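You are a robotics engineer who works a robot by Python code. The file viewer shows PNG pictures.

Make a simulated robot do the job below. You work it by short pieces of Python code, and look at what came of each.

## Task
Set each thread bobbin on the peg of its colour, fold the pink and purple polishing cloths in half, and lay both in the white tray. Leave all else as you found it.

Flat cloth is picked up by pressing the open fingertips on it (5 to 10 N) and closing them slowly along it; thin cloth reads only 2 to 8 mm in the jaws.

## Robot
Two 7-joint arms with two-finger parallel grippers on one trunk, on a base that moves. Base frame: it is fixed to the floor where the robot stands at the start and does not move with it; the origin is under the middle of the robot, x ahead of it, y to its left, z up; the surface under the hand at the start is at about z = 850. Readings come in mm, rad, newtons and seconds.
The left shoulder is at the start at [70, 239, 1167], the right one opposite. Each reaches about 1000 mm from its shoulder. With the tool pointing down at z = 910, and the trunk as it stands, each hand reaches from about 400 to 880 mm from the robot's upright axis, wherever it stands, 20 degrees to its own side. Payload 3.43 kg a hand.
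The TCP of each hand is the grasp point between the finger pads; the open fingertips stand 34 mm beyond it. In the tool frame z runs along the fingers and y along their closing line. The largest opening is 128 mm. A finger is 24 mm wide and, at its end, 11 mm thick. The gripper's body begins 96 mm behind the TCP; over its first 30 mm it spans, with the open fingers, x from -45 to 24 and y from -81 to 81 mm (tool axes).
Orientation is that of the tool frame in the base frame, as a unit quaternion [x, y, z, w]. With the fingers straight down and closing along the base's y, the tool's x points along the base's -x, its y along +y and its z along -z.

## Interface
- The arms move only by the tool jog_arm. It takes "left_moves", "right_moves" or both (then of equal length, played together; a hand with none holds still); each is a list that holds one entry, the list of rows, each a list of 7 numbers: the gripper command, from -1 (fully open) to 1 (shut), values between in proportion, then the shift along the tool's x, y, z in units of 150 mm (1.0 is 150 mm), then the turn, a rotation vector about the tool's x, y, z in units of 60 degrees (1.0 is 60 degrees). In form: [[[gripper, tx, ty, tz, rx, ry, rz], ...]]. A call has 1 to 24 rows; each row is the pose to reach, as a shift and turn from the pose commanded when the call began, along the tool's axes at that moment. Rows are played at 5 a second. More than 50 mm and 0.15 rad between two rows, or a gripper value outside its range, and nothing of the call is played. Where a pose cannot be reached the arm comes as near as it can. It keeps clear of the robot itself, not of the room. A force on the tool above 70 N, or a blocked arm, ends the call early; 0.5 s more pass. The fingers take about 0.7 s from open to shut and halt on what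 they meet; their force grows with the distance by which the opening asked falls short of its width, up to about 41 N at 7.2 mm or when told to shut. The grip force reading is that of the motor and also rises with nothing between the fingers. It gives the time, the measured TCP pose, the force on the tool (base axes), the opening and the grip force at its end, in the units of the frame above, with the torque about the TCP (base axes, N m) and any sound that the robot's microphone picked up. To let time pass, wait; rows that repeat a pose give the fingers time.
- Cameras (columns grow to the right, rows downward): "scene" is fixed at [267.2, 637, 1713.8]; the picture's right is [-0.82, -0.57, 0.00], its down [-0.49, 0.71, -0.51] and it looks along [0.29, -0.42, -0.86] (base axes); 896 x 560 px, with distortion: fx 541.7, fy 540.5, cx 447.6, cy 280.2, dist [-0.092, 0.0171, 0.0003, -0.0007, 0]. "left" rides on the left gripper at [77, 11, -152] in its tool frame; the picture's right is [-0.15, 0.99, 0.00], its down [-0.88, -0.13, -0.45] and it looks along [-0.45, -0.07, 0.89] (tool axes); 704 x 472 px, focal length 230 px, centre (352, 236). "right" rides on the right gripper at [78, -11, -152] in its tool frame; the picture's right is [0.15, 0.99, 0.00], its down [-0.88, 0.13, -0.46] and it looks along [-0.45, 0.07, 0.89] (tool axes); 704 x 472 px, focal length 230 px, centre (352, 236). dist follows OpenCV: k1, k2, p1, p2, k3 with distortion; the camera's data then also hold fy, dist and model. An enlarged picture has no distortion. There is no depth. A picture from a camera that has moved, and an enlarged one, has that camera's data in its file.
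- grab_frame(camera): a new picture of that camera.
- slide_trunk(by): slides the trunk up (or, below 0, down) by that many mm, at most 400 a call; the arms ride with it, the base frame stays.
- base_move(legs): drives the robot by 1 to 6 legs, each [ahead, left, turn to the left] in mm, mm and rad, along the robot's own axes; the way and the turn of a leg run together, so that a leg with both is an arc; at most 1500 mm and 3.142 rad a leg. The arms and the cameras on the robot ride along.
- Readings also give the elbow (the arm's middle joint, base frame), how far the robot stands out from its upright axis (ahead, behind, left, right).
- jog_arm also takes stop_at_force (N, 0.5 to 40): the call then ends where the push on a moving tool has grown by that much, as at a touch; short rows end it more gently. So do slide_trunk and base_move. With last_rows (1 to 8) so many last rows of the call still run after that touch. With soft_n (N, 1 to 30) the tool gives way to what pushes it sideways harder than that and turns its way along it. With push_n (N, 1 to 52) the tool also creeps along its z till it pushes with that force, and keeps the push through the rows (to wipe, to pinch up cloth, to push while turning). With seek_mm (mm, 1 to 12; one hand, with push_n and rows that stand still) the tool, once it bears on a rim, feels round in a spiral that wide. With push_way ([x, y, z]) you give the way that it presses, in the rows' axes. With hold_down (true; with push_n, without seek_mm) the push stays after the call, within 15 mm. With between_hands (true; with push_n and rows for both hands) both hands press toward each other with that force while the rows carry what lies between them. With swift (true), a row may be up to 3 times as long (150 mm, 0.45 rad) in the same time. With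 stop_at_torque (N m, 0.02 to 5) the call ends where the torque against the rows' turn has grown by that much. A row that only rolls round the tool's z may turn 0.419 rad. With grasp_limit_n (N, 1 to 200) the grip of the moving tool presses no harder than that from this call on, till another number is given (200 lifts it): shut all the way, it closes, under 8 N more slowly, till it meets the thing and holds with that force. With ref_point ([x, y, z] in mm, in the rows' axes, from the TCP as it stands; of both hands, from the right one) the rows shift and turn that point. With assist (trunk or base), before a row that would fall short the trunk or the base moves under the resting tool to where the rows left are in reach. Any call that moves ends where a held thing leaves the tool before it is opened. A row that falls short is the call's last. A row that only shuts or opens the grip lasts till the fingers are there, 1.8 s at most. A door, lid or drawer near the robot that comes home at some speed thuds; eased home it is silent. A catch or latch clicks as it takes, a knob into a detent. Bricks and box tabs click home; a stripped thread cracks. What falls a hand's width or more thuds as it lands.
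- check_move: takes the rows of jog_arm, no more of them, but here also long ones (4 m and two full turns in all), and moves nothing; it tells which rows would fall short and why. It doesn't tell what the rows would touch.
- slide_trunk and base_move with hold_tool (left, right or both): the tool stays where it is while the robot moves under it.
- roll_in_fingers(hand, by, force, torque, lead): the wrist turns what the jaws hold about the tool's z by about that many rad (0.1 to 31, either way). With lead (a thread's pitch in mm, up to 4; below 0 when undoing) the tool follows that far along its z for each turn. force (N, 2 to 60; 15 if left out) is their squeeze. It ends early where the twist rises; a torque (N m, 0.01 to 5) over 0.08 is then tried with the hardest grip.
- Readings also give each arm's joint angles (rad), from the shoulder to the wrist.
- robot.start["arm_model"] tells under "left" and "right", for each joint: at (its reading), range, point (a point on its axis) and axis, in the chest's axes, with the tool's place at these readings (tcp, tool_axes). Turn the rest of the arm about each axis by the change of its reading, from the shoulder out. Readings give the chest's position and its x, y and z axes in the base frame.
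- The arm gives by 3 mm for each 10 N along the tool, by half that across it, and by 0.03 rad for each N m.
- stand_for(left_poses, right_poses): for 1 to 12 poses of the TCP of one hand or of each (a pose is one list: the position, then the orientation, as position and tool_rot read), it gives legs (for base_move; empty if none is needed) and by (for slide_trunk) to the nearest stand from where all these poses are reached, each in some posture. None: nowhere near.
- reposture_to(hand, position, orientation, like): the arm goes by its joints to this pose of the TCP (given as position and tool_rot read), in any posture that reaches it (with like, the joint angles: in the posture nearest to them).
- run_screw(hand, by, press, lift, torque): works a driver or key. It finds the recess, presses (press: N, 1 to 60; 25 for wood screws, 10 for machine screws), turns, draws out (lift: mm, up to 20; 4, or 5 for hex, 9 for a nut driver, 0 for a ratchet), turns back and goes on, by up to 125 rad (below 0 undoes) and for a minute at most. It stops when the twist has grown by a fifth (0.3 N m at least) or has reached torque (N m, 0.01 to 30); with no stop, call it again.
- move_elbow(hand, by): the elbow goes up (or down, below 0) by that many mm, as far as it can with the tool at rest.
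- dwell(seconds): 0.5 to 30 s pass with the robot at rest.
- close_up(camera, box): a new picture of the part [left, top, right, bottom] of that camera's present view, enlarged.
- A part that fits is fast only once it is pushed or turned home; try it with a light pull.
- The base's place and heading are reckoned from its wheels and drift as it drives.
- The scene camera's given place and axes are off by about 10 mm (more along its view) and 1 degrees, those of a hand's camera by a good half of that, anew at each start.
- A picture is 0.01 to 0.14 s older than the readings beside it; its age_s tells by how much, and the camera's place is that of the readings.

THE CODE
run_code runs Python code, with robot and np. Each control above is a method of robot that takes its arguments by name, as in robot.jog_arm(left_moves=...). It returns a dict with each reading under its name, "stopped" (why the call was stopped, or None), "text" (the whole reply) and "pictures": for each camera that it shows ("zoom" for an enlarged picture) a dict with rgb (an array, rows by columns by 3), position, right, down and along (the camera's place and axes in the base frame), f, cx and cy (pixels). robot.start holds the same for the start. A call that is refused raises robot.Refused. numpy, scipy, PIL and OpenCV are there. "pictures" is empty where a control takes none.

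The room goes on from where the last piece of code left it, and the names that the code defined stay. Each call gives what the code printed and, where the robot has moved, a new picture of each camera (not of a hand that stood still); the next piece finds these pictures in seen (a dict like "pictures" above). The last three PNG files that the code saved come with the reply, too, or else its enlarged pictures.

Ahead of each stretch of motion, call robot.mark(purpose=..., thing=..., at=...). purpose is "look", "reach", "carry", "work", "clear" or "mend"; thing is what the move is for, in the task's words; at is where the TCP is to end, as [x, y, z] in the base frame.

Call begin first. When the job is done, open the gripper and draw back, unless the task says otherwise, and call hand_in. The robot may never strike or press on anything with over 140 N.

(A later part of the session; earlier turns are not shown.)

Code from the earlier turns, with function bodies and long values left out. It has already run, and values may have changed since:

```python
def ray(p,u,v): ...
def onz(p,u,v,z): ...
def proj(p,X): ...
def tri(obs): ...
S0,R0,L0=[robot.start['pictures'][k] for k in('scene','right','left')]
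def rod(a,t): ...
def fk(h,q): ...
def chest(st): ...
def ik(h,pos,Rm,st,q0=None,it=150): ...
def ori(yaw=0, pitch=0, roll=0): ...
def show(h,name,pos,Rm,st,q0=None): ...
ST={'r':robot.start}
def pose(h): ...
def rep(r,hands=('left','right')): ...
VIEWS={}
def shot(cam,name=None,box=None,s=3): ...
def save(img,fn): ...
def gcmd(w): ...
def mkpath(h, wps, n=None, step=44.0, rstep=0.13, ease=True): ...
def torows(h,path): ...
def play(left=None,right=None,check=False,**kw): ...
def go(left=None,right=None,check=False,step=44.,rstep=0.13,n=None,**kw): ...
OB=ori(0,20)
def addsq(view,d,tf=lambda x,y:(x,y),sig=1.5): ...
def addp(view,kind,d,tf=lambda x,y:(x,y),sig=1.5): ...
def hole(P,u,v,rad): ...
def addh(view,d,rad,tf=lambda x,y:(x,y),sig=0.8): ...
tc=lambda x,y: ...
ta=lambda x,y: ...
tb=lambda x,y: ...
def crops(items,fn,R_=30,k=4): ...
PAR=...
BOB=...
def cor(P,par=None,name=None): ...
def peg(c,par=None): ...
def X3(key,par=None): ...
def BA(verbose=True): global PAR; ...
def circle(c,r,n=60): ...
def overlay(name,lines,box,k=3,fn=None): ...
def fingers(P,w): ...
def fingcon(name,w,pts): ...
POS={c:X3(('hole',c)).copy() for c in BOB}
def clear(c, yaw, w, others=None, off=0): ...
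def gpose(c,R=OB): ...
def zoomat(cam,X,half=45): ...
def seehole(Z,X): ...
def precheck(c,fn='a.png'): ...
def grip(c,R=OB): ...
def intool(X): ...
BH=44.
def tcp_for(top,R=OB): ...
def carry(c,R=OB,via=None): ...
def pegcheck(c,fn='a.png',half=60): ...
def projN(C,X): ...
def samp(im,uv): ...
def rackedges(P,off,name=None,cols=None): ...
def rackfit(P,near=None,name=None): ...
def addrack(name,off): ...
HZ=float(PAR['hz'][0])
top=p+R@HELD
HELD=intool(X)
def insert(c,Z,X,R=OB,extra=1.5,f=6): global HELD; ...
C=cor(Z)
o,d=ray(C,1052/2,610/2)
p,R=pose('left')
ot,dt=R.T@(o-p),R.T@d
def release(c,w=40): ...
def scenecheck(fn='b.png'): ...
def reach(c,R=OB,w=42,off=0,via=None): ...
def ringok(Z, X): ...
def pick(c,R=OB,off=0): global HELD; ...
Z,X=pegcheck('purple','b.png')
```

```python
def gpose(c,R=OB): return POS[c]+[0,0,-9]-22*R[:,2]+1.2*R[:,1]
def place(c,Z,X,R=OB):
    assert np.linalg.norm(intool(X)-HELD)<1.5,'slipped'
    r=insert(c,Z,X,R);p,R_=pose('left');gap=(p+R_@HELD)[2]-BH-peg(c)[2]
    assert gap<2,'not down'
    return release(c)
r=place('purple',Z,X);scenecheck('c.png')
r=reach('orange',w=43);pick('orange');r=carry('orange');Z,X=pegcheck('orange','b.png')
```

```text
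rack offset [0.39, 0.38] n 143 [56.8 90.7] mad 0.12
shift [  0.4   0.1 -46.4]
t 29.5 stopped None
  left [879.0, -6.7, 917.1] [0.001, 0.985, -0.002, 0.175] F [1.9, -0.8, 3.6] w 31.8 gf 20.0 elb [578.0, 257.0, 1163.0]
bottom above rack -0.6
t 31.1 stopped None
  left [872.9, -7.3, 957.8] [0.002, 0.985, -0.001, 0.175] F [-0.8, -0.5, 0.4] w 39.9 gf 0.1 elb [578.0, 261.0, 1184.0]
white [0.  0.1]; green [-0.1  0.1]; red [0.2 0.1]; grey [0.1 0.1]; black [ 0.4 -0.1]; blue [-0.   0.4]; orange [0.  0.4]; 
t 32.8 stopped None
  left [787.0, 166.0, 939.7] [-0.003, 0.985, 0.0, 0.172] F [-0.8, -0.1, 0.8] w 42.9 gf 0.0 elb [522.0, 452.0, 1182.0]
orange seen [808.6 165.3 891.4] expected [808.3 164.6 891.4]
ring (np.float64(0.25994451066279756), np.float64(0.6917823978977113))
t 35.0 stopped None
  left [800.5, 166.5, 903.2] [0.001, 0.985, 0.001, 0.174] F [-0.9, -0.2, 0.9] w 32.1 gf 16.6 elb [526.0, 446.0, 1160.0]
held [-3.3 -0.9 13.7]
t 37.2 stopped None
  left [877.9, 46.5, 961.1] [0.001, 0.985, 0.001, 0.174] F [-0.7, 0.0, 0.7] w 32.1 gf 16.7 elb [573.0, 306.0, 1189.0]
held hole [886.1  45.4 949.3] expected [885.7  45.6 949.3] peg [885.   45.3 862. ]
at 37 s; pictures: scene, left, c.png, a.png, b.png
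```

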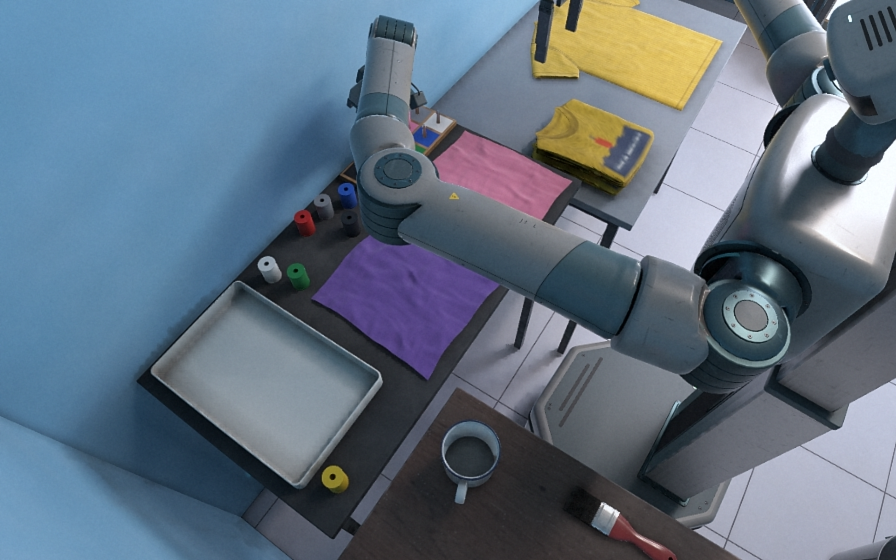

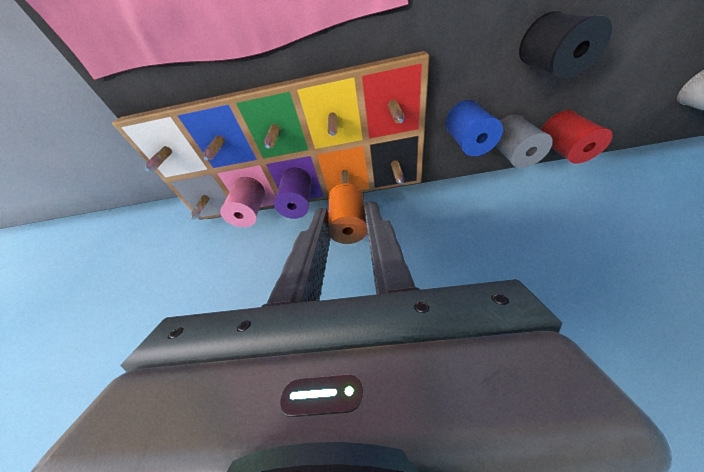

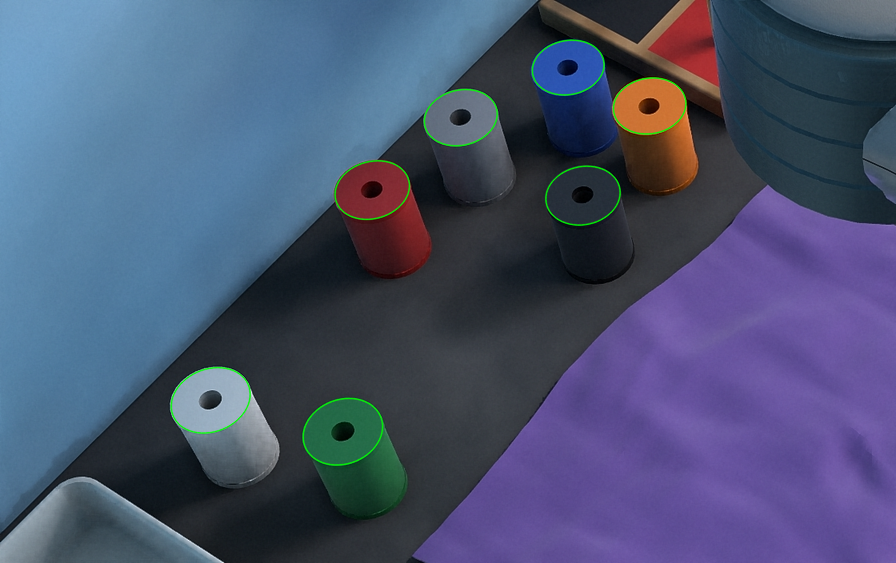

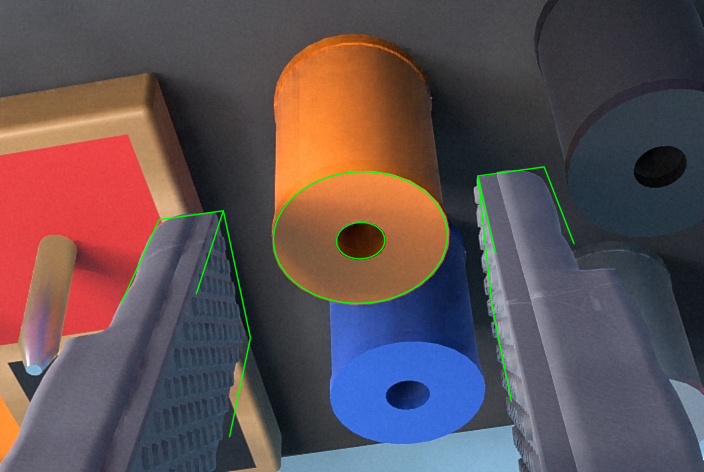

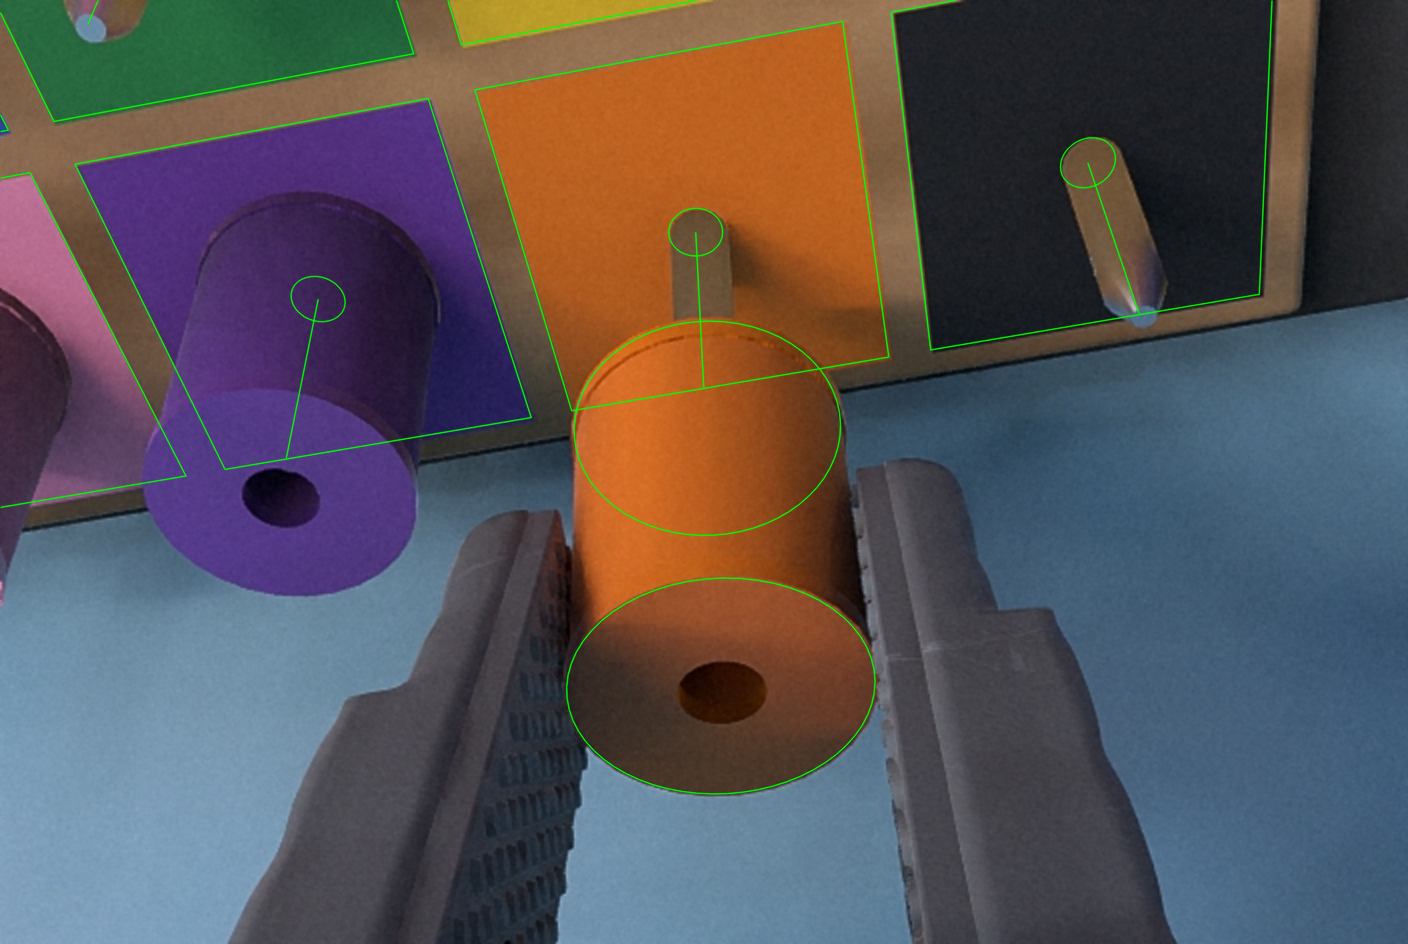

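```python
r=place('orange',Z,X)
r=reach('black',w=46);pick('black');r=carry('black');Z,X=pegcheck('black','b.png')
```

```text
rack offset [0.36, 0.27] n 129 [54.5 78.6] mad 0.13
shift [ -0.8   0.2 -44.9]
t 39.4 stopped None
  left [876.9, 46.4, 917.1] [0.001, 0.984, 0.001, 0.175] F [1.0, 0.4, 2.8] w 32.1 gf 16.8 elb [573.0, 306.0, 1163.0]
bottom above rack -0.6
t 40.9 stopped None
  left [871.2, 46.4, 957.2] [-0.002, 0.985, 0.0, 0.172] F [-0.9, -0.3, 0.4] w 40.2 gf 0.0 elb [572.0, 310.1, 1187.0]
t 43.3 stopped None
  left [779.1, 221.7, 939.4] [0.003, 0.985, 0.0, 0.175] F [-0.8, -0.5, 0.6] w 47.1 gf 0.0 elb [494.0, 495.0, 1185.0]
black seen [800.4 220.3 891.4] expected [799.6 220.2 891.4]
ring (np.float64(0.08974736434954221), np.float64(0.9071513282790726))
t 45.4 stopped None
  left [792.9, 222.0, 903.0] [-0.001, 0.985, 0.001, 0.173] F [-1.1, -0.6, 1.1] w 32.1 gf 17.5 elb [500.0, 487.1, 1164.0]
held [-3.3 -0.9 13.5]
t 47.5 stopped None
  left [875.9, 99.5, 961.9] [-0.002, 0.985, 0.0, 0.173] F [-0.5, -0.4, 1.0] w 32.1 gf 18.9 elb [563.0, 352.0, 1190.0]
held hole [883.6  98.5 950.4] expected [883.5  98.6 950.4] peg [883.2  99.2 862. ]
at 48 s; pictures: scene, left, a.png, b.png
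```

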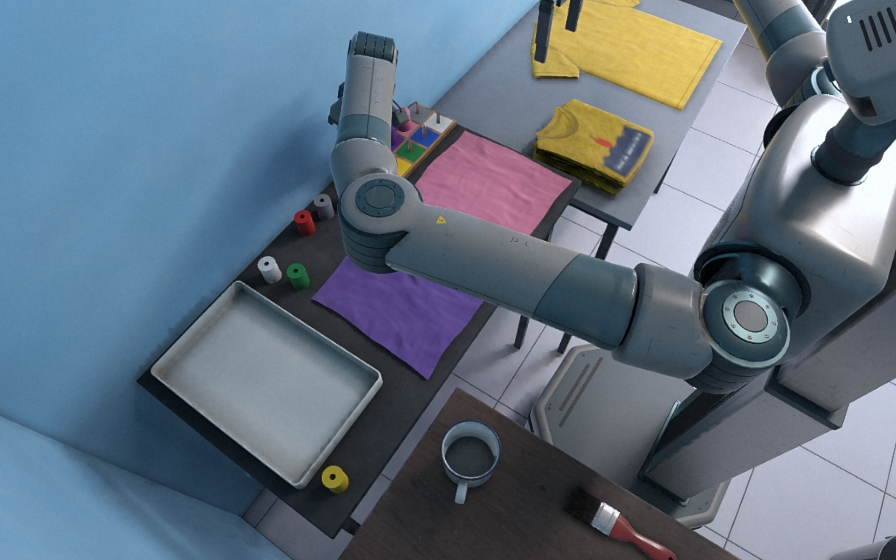

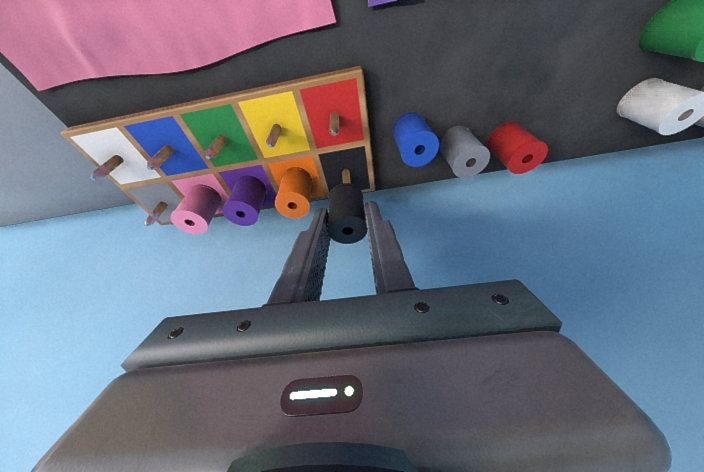

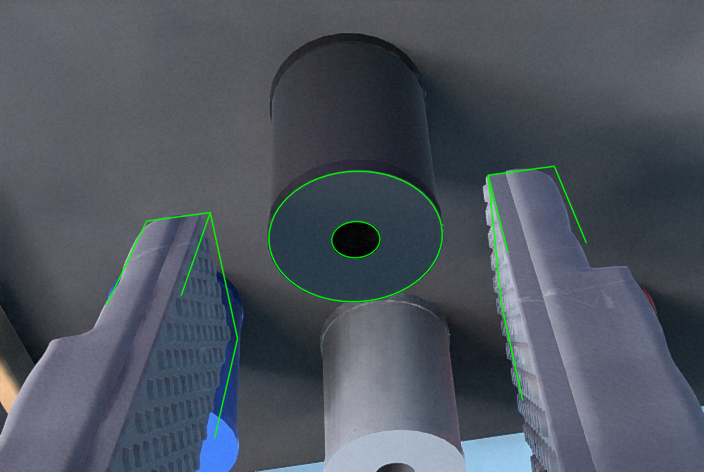

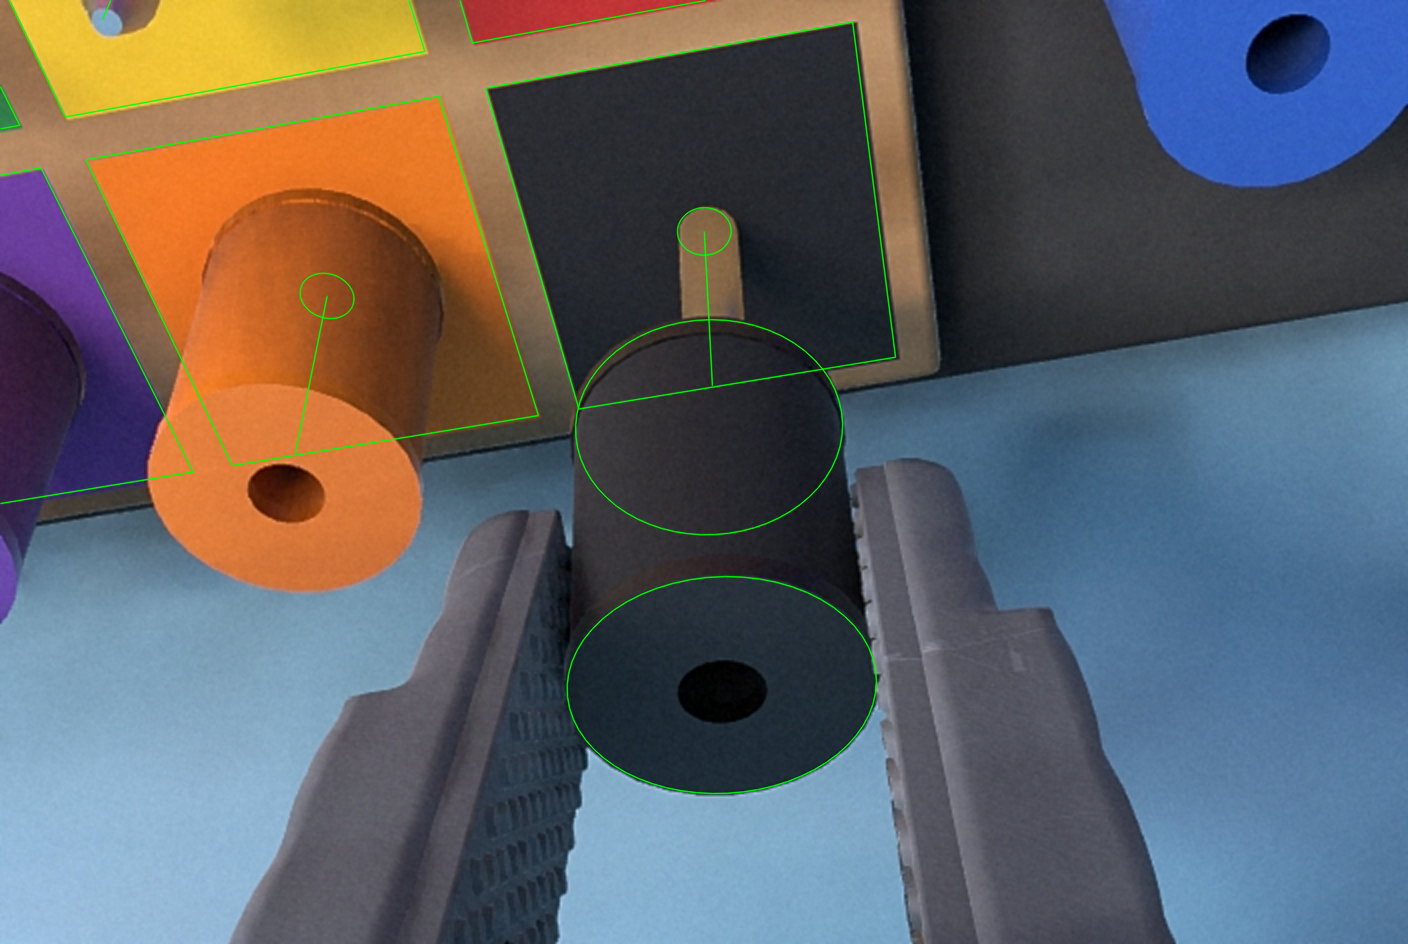

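```python
r=place('black',Z,X)
RB=ori(25,20);print(clear('blue',25,43))
r=reach('blue',RB,w=43);pick('blue',RB);r=carry('blue');Z,X=pegcheck('blue','b.png')
```

```text
rack offset [0.28, 0.27] n 97 [43.7 56.3] mad 0.09
shift [ -0.1   1.  -45.9]
t 49.9 stopped None
  left [876.0, 100.9, 917.0] [-0.002, 0.985, -0.001, 0.174] F [-0.3, -0.5, 2.9] w 32.1 gf 17.9 elb [563.0, 353.0, 1162.0]
bottom above rack -0.5
t 51.4 stopped None
  left [869.3, 100.9, 957.3] [0.003, 0.985, -0.001, 0.174] F [-0.9, -0.3, 0.8] w 39.9 gf 0.0 elb [561.0, 358.0, 1187.0]
(np.float64(7.3), 'grey')
t 53.4 stopped None
  left [833.9, 160.5, 939.3] [-0.214, 0.961, 0.038, 0.17] F [-0.9, -1.2, 0.5] w 42.9 gf 0.1 elb [549.0, 395.0, 1186.0]
blue seen [853.6 170.2 891.4] expected [853.2 168.5 891.4]
ring (np.float64(0.12826103640001094), np.float64(0.5489043215392195))
t 55.3 stopped None
  left [846.7, 168.0, 902.7] [-0.214, 0.961, 0.037, 0.17] F [-0.9, -1.0, 0.9] w 32.1 gf 16.9 elb [551.0, 392.0, 1163.0]
held [-2.7 -0.6 13. ]
t 58.0 stopped None
  left [823.8, -63.4, 961.0] [0.001, 0.985, -0.002, 0.174] F [-0.8, -0.4, 0.6] w 32.1 gf 16.8 elb [578.0, 237.0, 1190.0]
held hole [830.7 -64.5 949.7] expected [830.8 -64.1 949.7] peg [830.5 -64.3 862. ]
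at 58 s; pictures: scene, left, a.png, b.png
```

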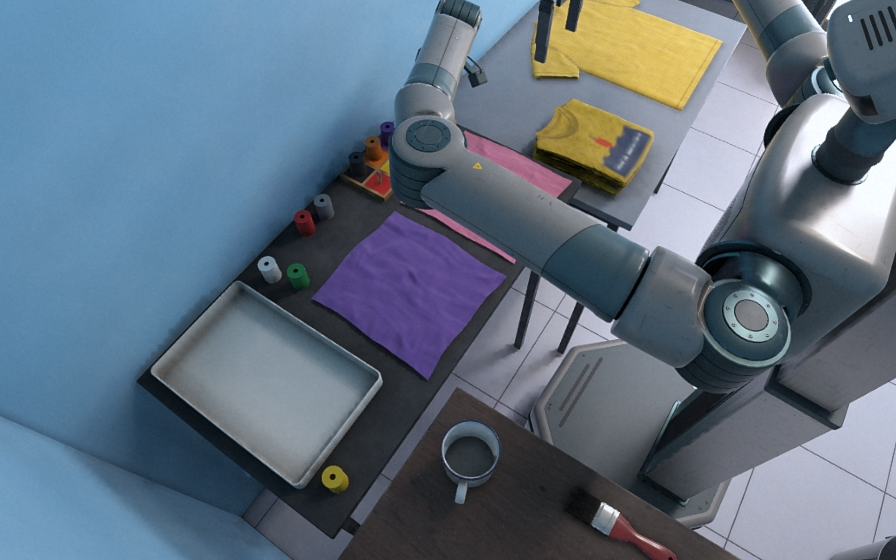

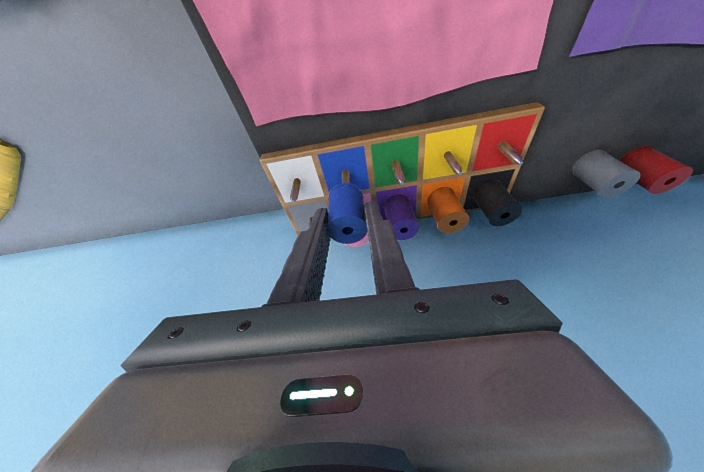

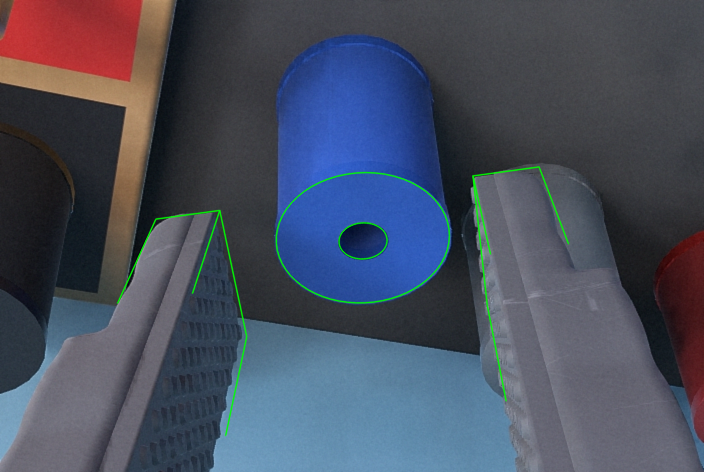

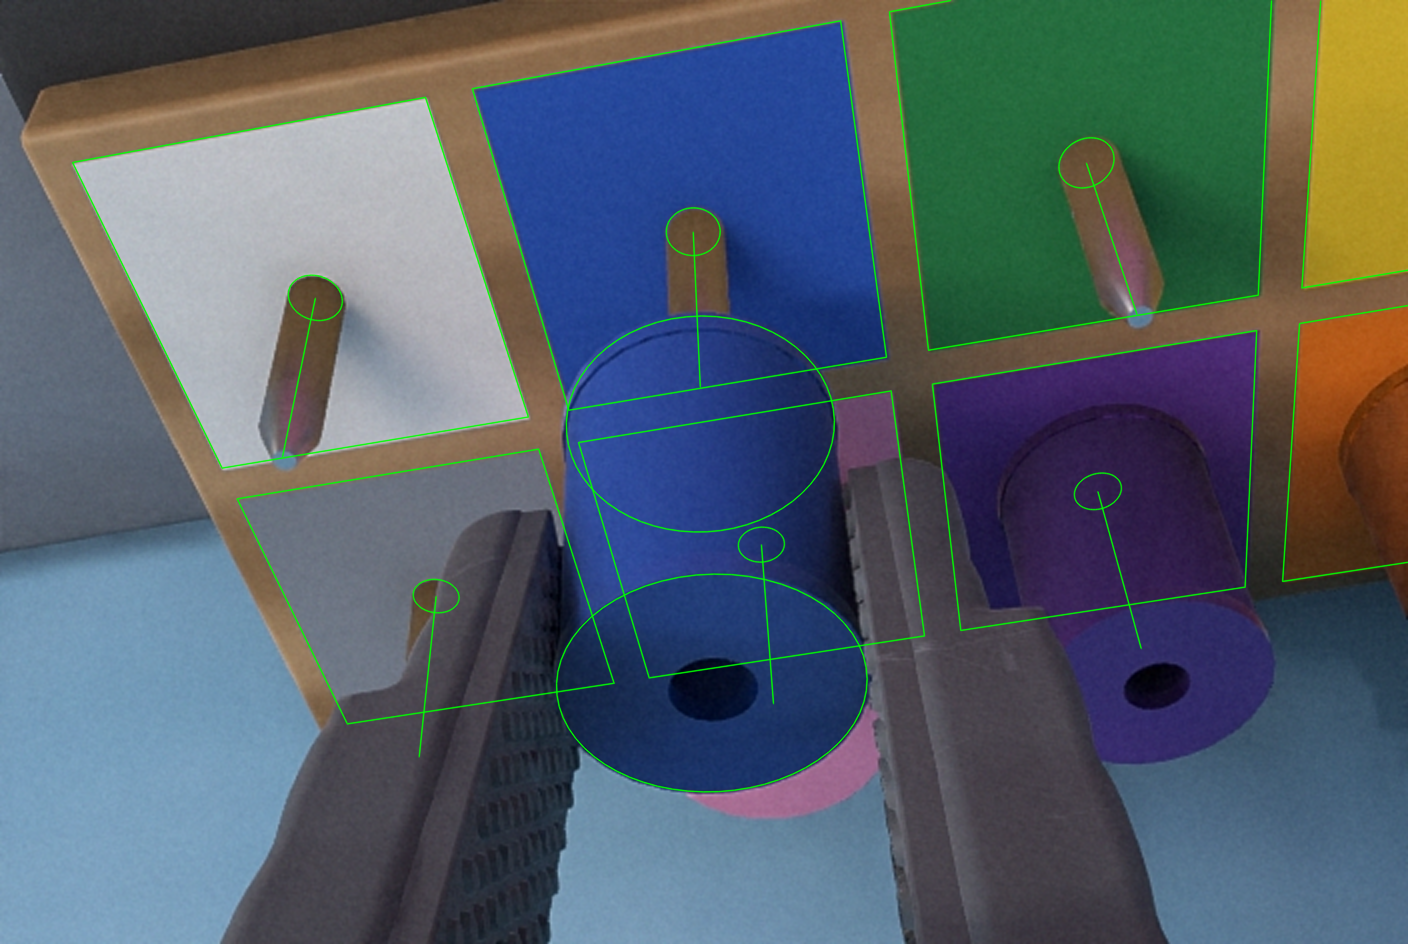

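```python
r=place('blue',Z,X)
show('left','grey',tcp_for(peg('grey')+[0,0,110]),OB,(77,1,0,ST['r']['chest position'][2]),ST['r']['left_joint angles'])
r=reach('grey',w=40,off=-0.5);pick('grey');r=carry('grey');Z,X=pegcheck('grey','b.png')
```

```text
rack offset [0.16, 0.22] n 157 [70.8 91.1] mad 0.08
shift [ -0.    0.4 -45.2]
t 60.4 stopped None
  left [823.5, -63.1, 916.6] [-0.003, 0.985, 0.0, 0.175] F [0.1, -0.7, 2.6] w 32.1 gf 17.1 elb [578.0, 236.0, 1167.0]
bottom above rack -0.6
t 62.0 stopped None
  left [817.6, -63.1, 957.3] [-0.003, 0.985, 0.001, 0.174] F [-0.8, -0.3, 0.6] w 40.2 gf 0.0 elb [578.0, 240.0, 1189.0]
  left  grey           err   0.0 q [ 1.63 -0.2  -1.59  0.67  1.36 -1.38  0.89] elbow [ 561.  121. 1192.] wrist [ 802. -115. 1205.]
t 64.2 stopped None
  left [853.9, 218.8, 940.3] [0.002, 0.985, 0.001, 0.172] F [-0.9, -1.1, 0.7] w 40.2 gf 0.1 elb [523.0, 451.0, 1176.0]
grey seen [873.8 218.5 891.4] expected [873.5 218.1 891.4]
ring (np.float64(0.32486015080373626), np.float64(0.7475375724448328))
t 66.3 stopped None
  left [866.8, 220.3, 902.4] [0.001, 0.985, -0.001, 0.172] F [-1.2, -0.4, 1.0] w 32.1 gf 18.8 elb [527.0, 443.0, 1158.0]
held [-3.5 -1.  12.9]
t 69.5 stopped None
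  left [883.4, -116.2, 960.3] [0.001, 0.984, 0.0, 0.176] F [-0.7, -0.2, 0.3] w 32.1 gf 19.2 elb [565.0, 134.0, 1182.0]
held hole [ 891.  -117.3  949.4] expected [ 891.1 -117.2  949.4] peg [ 890.2 -116.3  862. ]
at 69 s; pictures: scene, left, a.png, b.png
```

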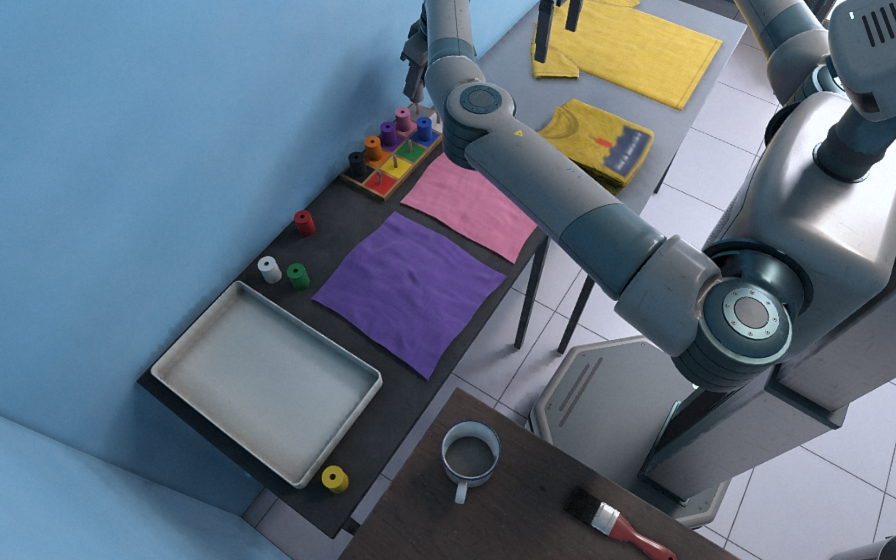

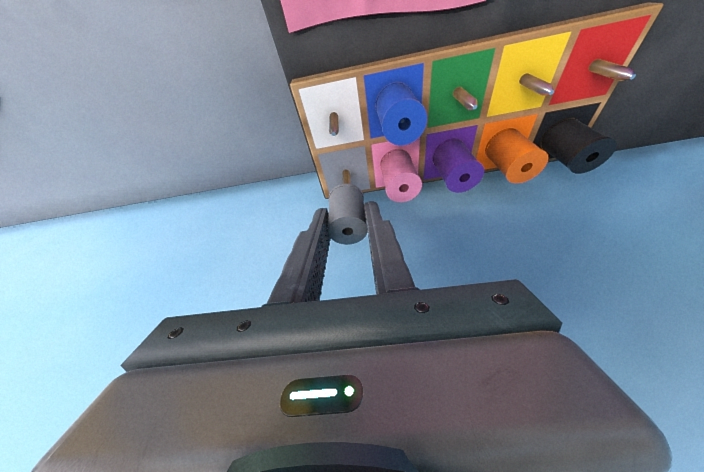

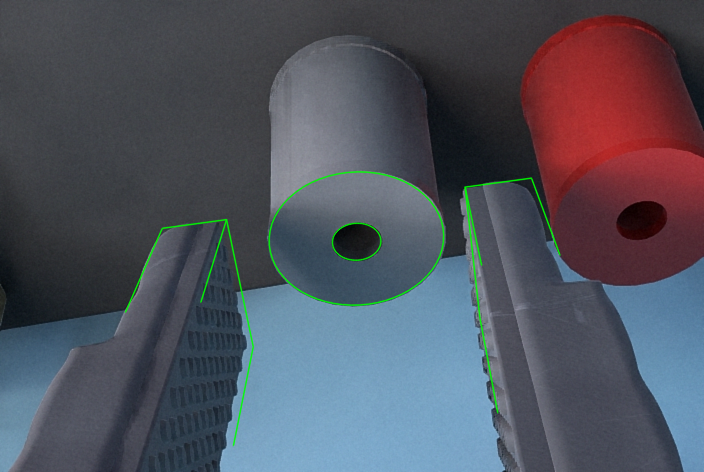

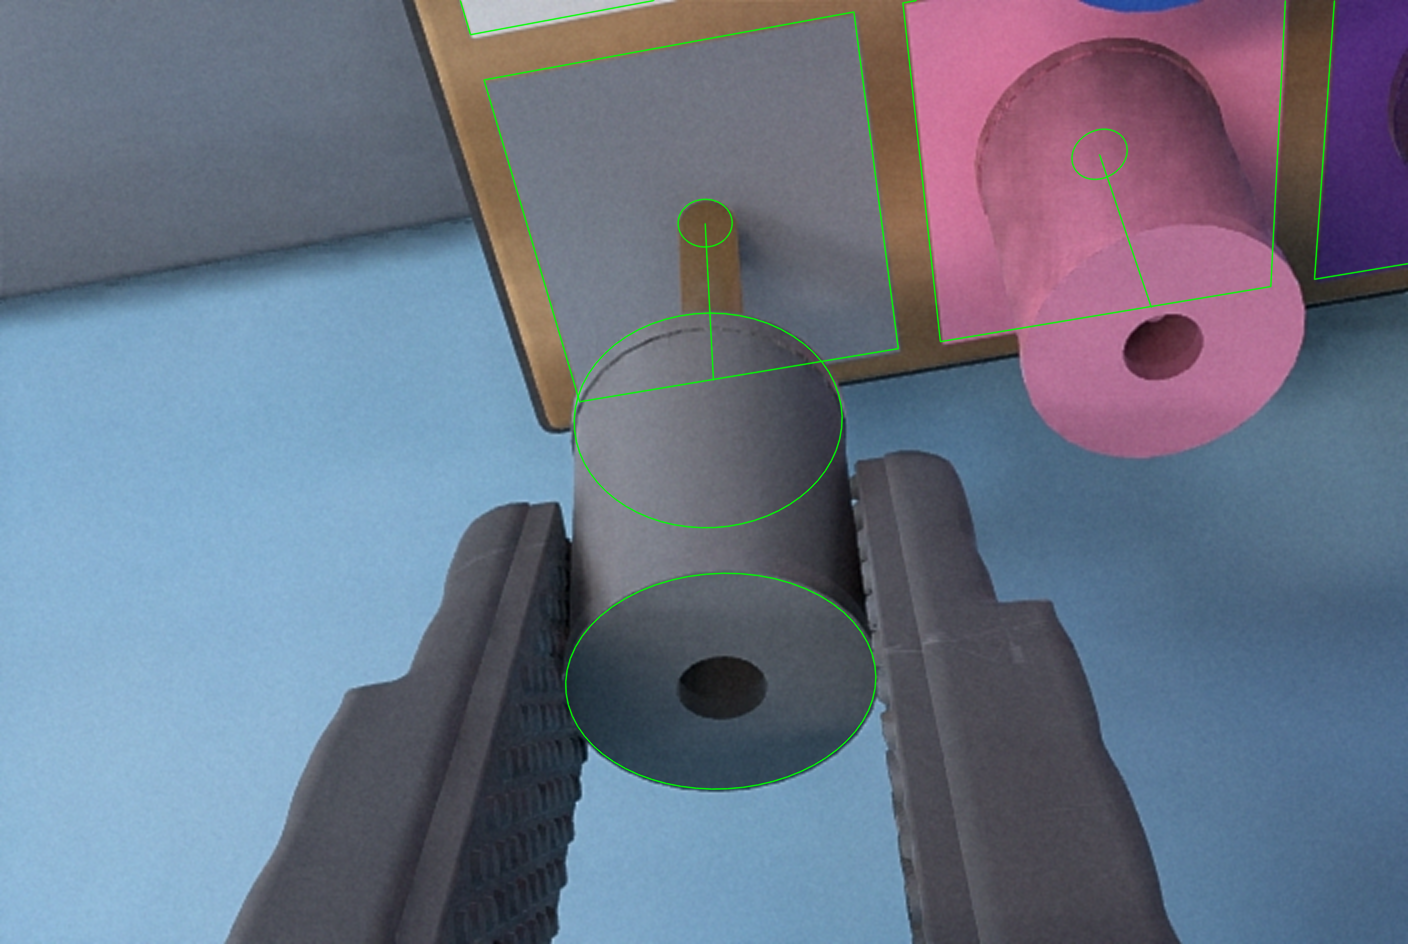

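```python
r=place('grey',Z,X)
r=reach('white',w=46);pick('white');r=carry('white');Z,X=pegcheck('white','b.png')
```

```text
rack offset [0.34, 0.26] n 70 [19.7 52.6] mad 0.08
shift [ -0.4   1.2 -44.9]
t 71.7 stopped None
  left [883.0, -115.8, 916.3] [-0.003, 0.985, 0.0, 0.175] F [-0.7, 0.0, 1.2] w 32.1 gf 19.7 elb [564.0, 131.0, 1160.0]
bottom above rack -0.6
t 73.3 stopped None
  left [877.3, -115.2, 957.8] [-0.003, 0.985, 0.001, 0.175] F [-0.9, -0.8, 0.7] w 39.9 gf 0.0 elb [567.0, 140.0, 1183.0]
t 77.4 stopped None
  left [836.0, 391.2, 938.3] [-0.001, 0.985, 0.0, 0.173] F [-0.7, -0.6, 0.8] w 45.9 gf 0.1 elb [450.0, 546.0, 1172.0]
white seen [856.7 390.2 891.4] expected [856.5 390.  891.4]
ring (np.float64(0.32070762089289295), np.float64(0.6636819647712227))
t 79.5 stopped None
  left [849.0, 391.0, 903.1] [0.0, 0.985, 0.0, 0.171] F [-0.8, 0.2, 1.8] w 32.1 gf 18.7 elb [460.0, 536.0, 1155.0]
held [-3.7 -1.1 13.7]
t 83.7 stopped None
  left [822.6, -117.1, 961.5] [0.002, 0.984, -0.002, 0.177] F [-0.6, -0.5, 1.3] w 32.1 gf 18.9 elb [574.0, 183.0, 1195.0]
held hole [ 830.6 -118.4  950. ] expected [ 830.8 -118.2  950. ] peg [ 832.3 -118.2  862. ]
at 84 s; pictures: scene, left, a.png, b.png
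```

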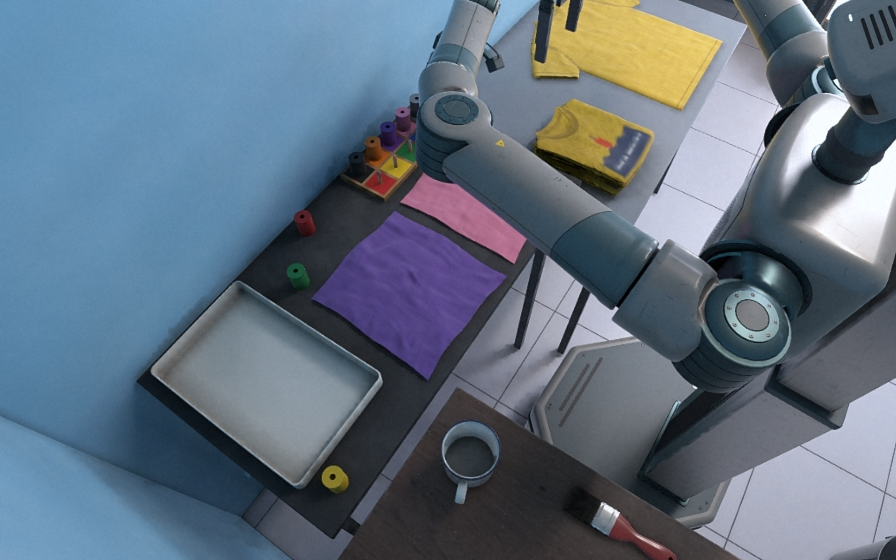

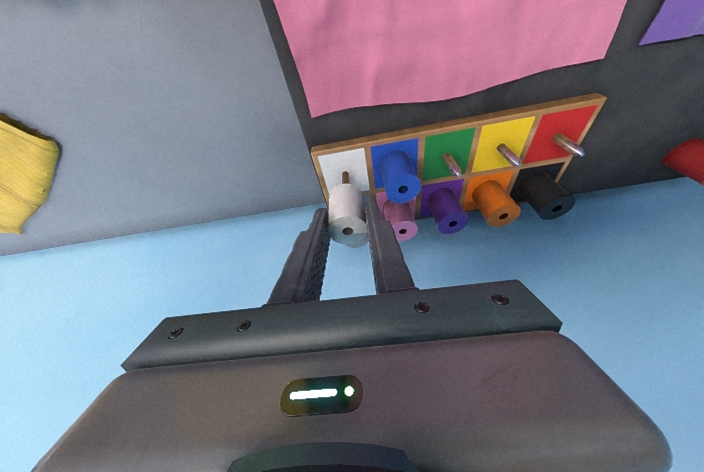

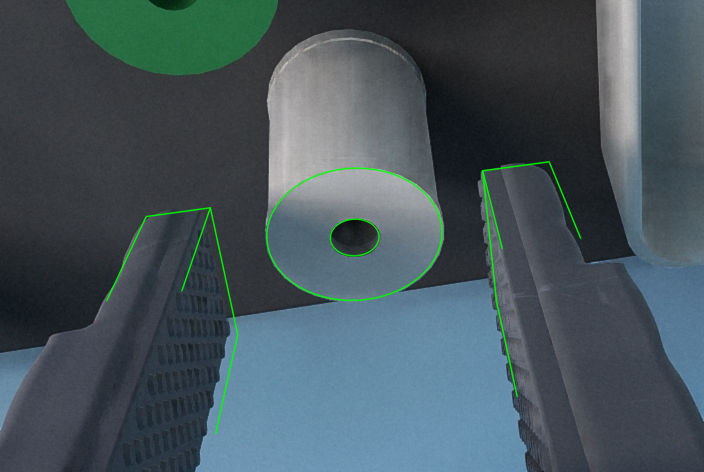

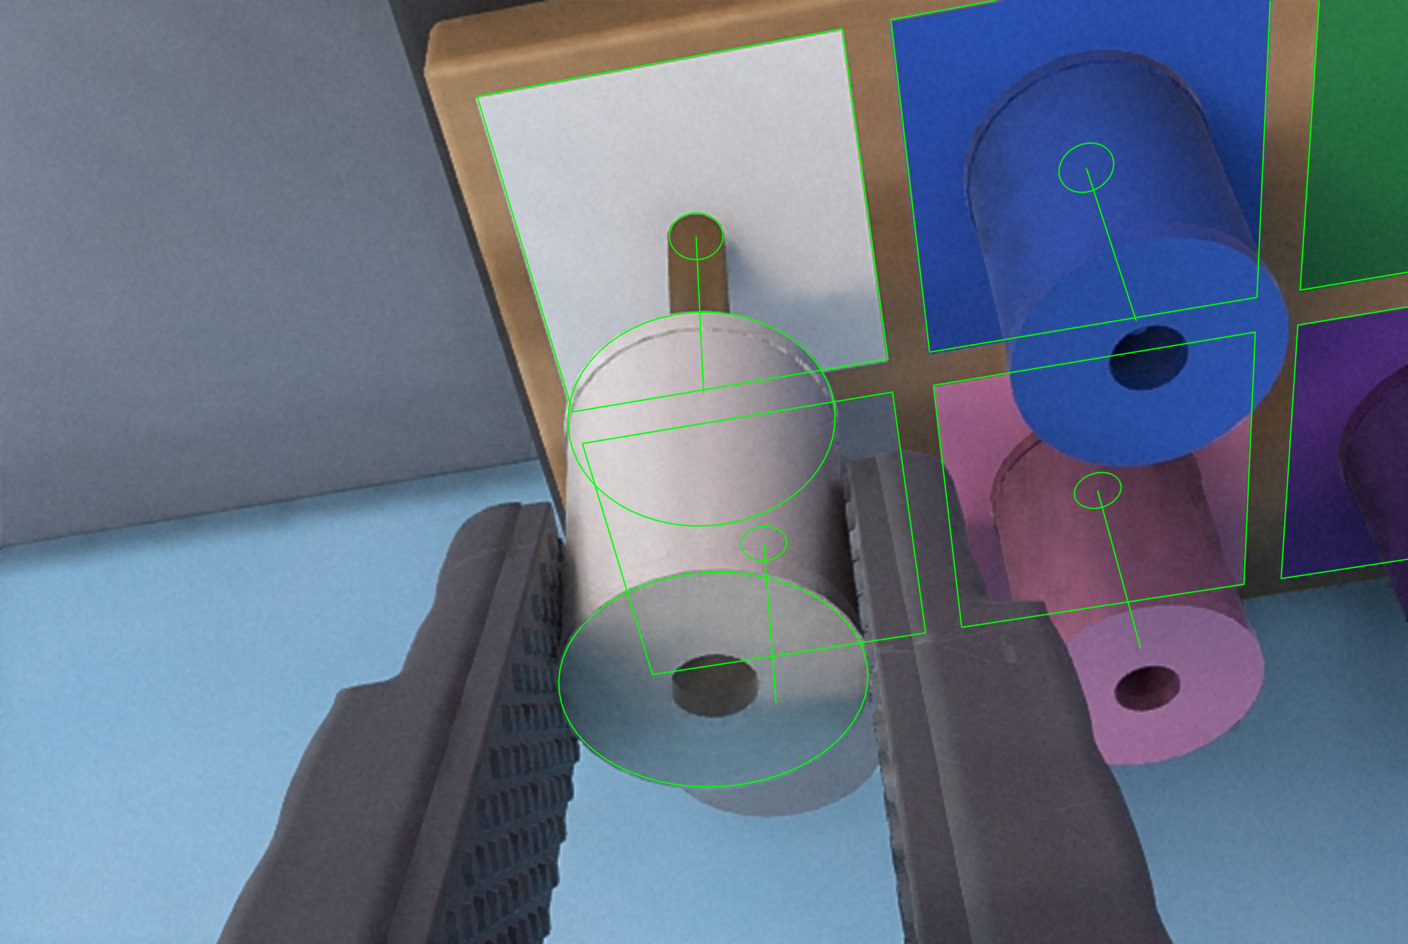

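```python
r=place('white',Z,X)
r=reach('green',w=46);pick('green');r=carry('green');Z,X=pegcheck('green','b.png')
```

```text
rack offset [0.19, -0.07] n 78 [20.9 59.6] mad 0.06
shift [  2.    0.1 -45.4]
t 86.1 stopped None
  left [824.7, -117.7, 917.1] [-0.002, 0.985, 0.002, 0.171] F [-0.1, 0.2, 2.8] w 32.1 gf 18.9 elb [574.0, 177.0, 1167.0]
bottom above rack -0.5
t 88.3 stopped None
  left [817.8, -116.2, 958.0] [-0.001, 0.985, 0.002, 0.17] F [-0.8, -0.4, 0.7] w 39.9 gf 0.1 elb [574.0, 183.0, 1193.0]
t 92.4 stopped None
  left [780.5, 371.1, 938.4] [-0.001, 0.985, 0.0, 0.174] F [-0.9, -0.5, 0.7] w 45.9 gf 0.1 elb [422.0, 571.0, 1178.0]
green seen [801.  369.9 891.4] expected [800.5 369.7 891.4]
ring (np.float64(0.17830094039796937), np.float64(0.8512555731100934))
t 94.5 stopped None
  left [794.2, 370.8, 903.1] [0.002, 0.985, 0.0, 0.173] F [-1.0, -0.1, 1.3] w 31.8 gf 18.6 elb [433.0, 562.0, 1165.0]
held [-3.  -1.  13.5]
t 97.8 stopped None
  left [821.0, -9.8, 961.6] [-0.001, 0.984, -0.001, 0.178] F [-0.6, -0.5, 0.7] w 31.8 gf 18.7 elb [574.0, 291.0, 1199.9]
held hole [828.6 -10.8 950. ] expected [828.5 -10.8 950. ] peg [828.8 -10.4 862. ]
at 98 s; pictures: scene, left, a.png, b.png
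```

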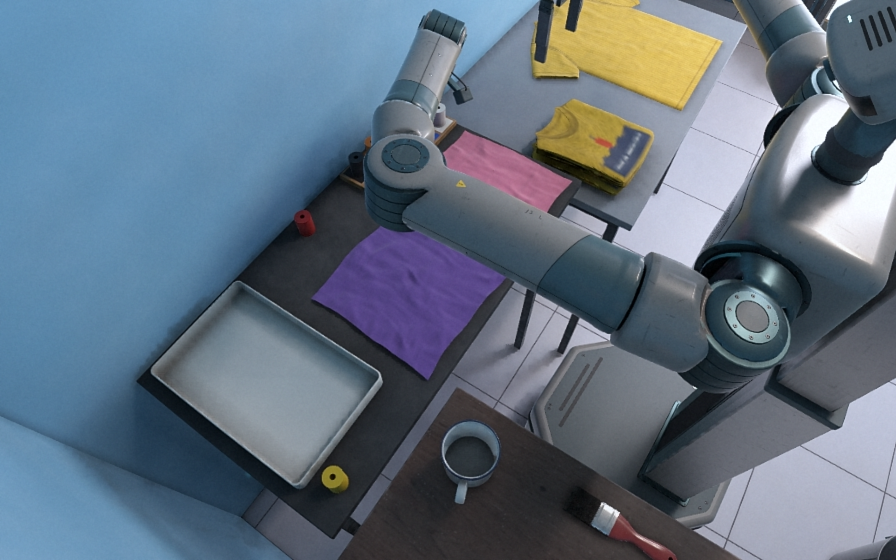

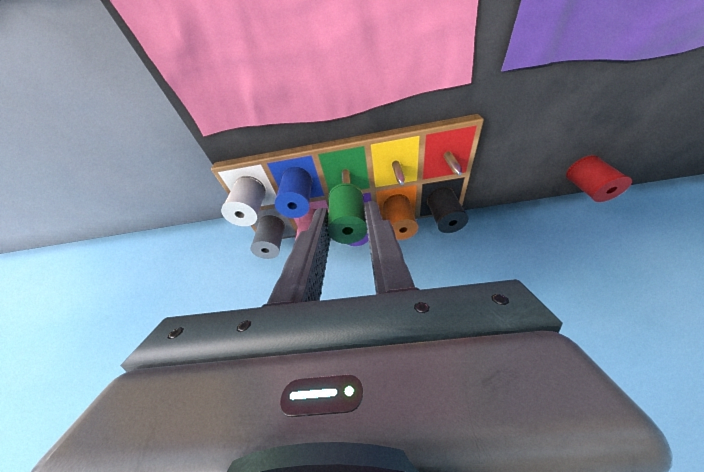

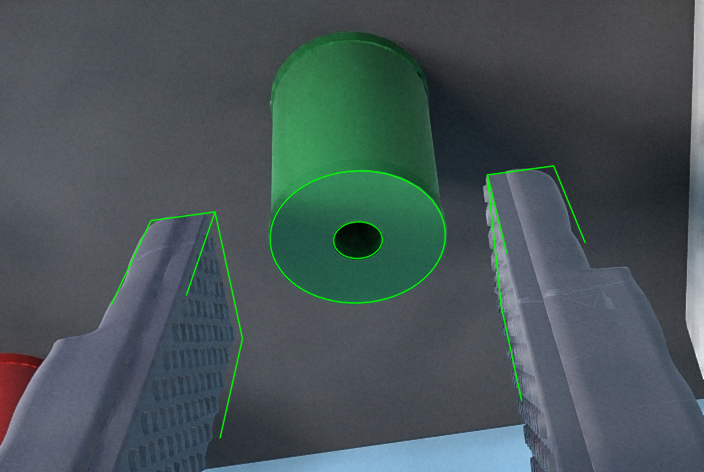

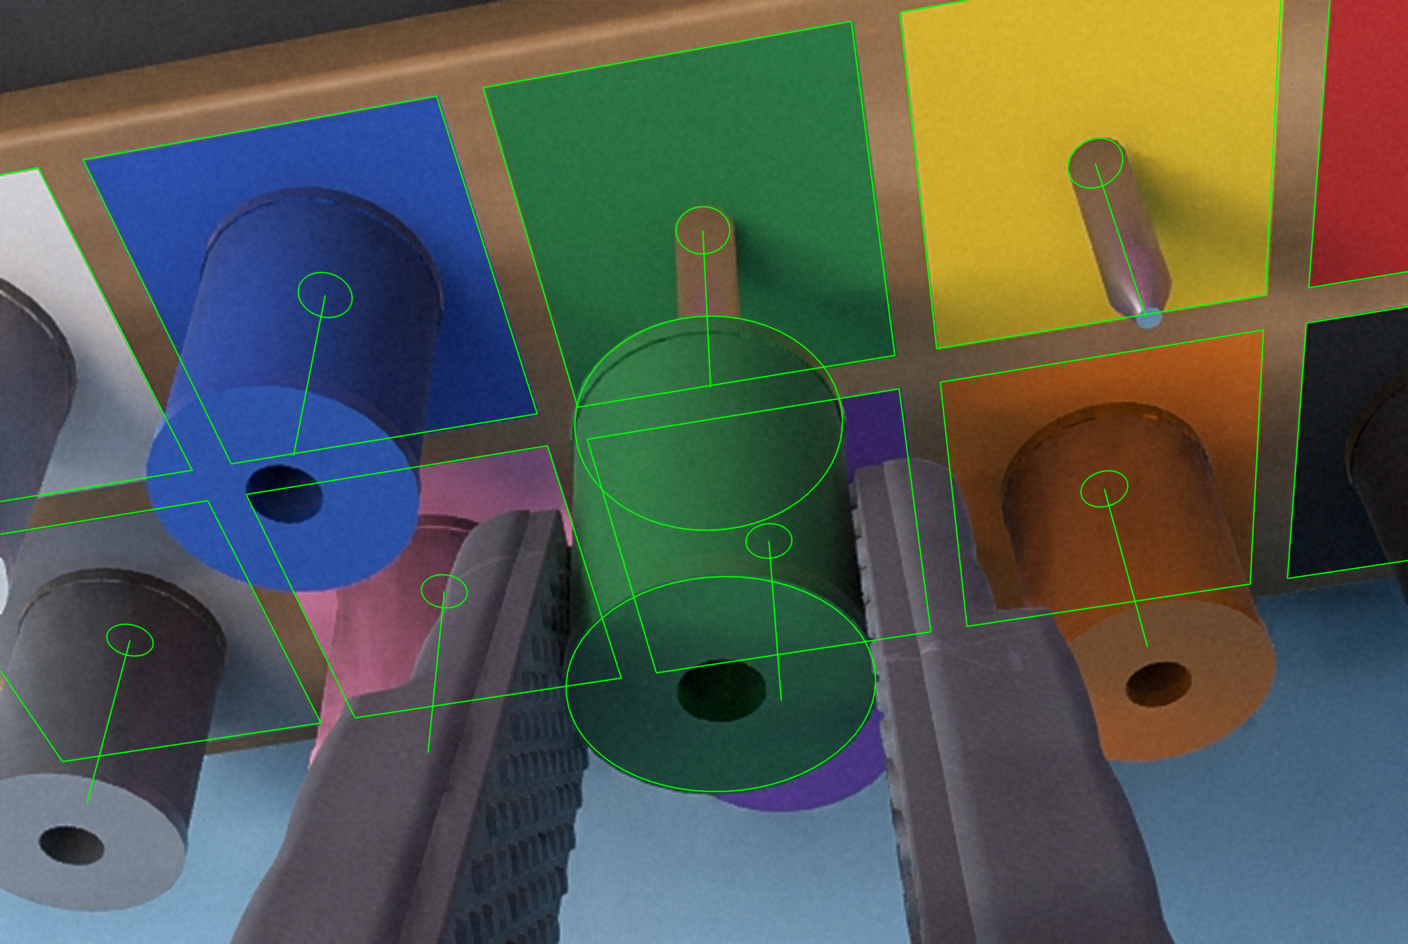

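```python
r=place('green',Z,X)
Sx=dict(S0);Sx['cam']='scene';Lx=dict(L0);Lx['cam']='left'
print('mug rim',tri([(cor(Sx),470,450),(cor(Lx),460,48)]))
S4=shot('scene','S4',box=[130,265,410,510],s=4)
save(S4['rgb'],'a.png');save(VIEWS['L1']['rgb'][150:,1150:1900],'b.png')
```

```text
rack offset [0.09, 0.17] n 146 [56.9 93.7] mad 0.07
shift [  0.4   0.6 -45.5]
t 100.0 stopped None
  left [821.5, -9.6, 916.9] [-0.001, 0.985, 0.001, 0.172] F [0.9, 1.4, 2.1] w 31.8 gf 18.5 elb [576.0, 288.0, 1172.0]
bottom above rack -0.8
t 102.3 stopped None
  left [815.4, -9.5, 958.0] [0.0, 0.985, 0.002, 0.172] F [-0.8, -0.5, 0.7] w 39.9 gf 0.0 elb [574.0, 291.0, 1199.0]
mug rim (array([351. , 460.3, 927.3]), [2.1, 2.1])
at 102 s; pictures: scene, left, a.png, b.png
```

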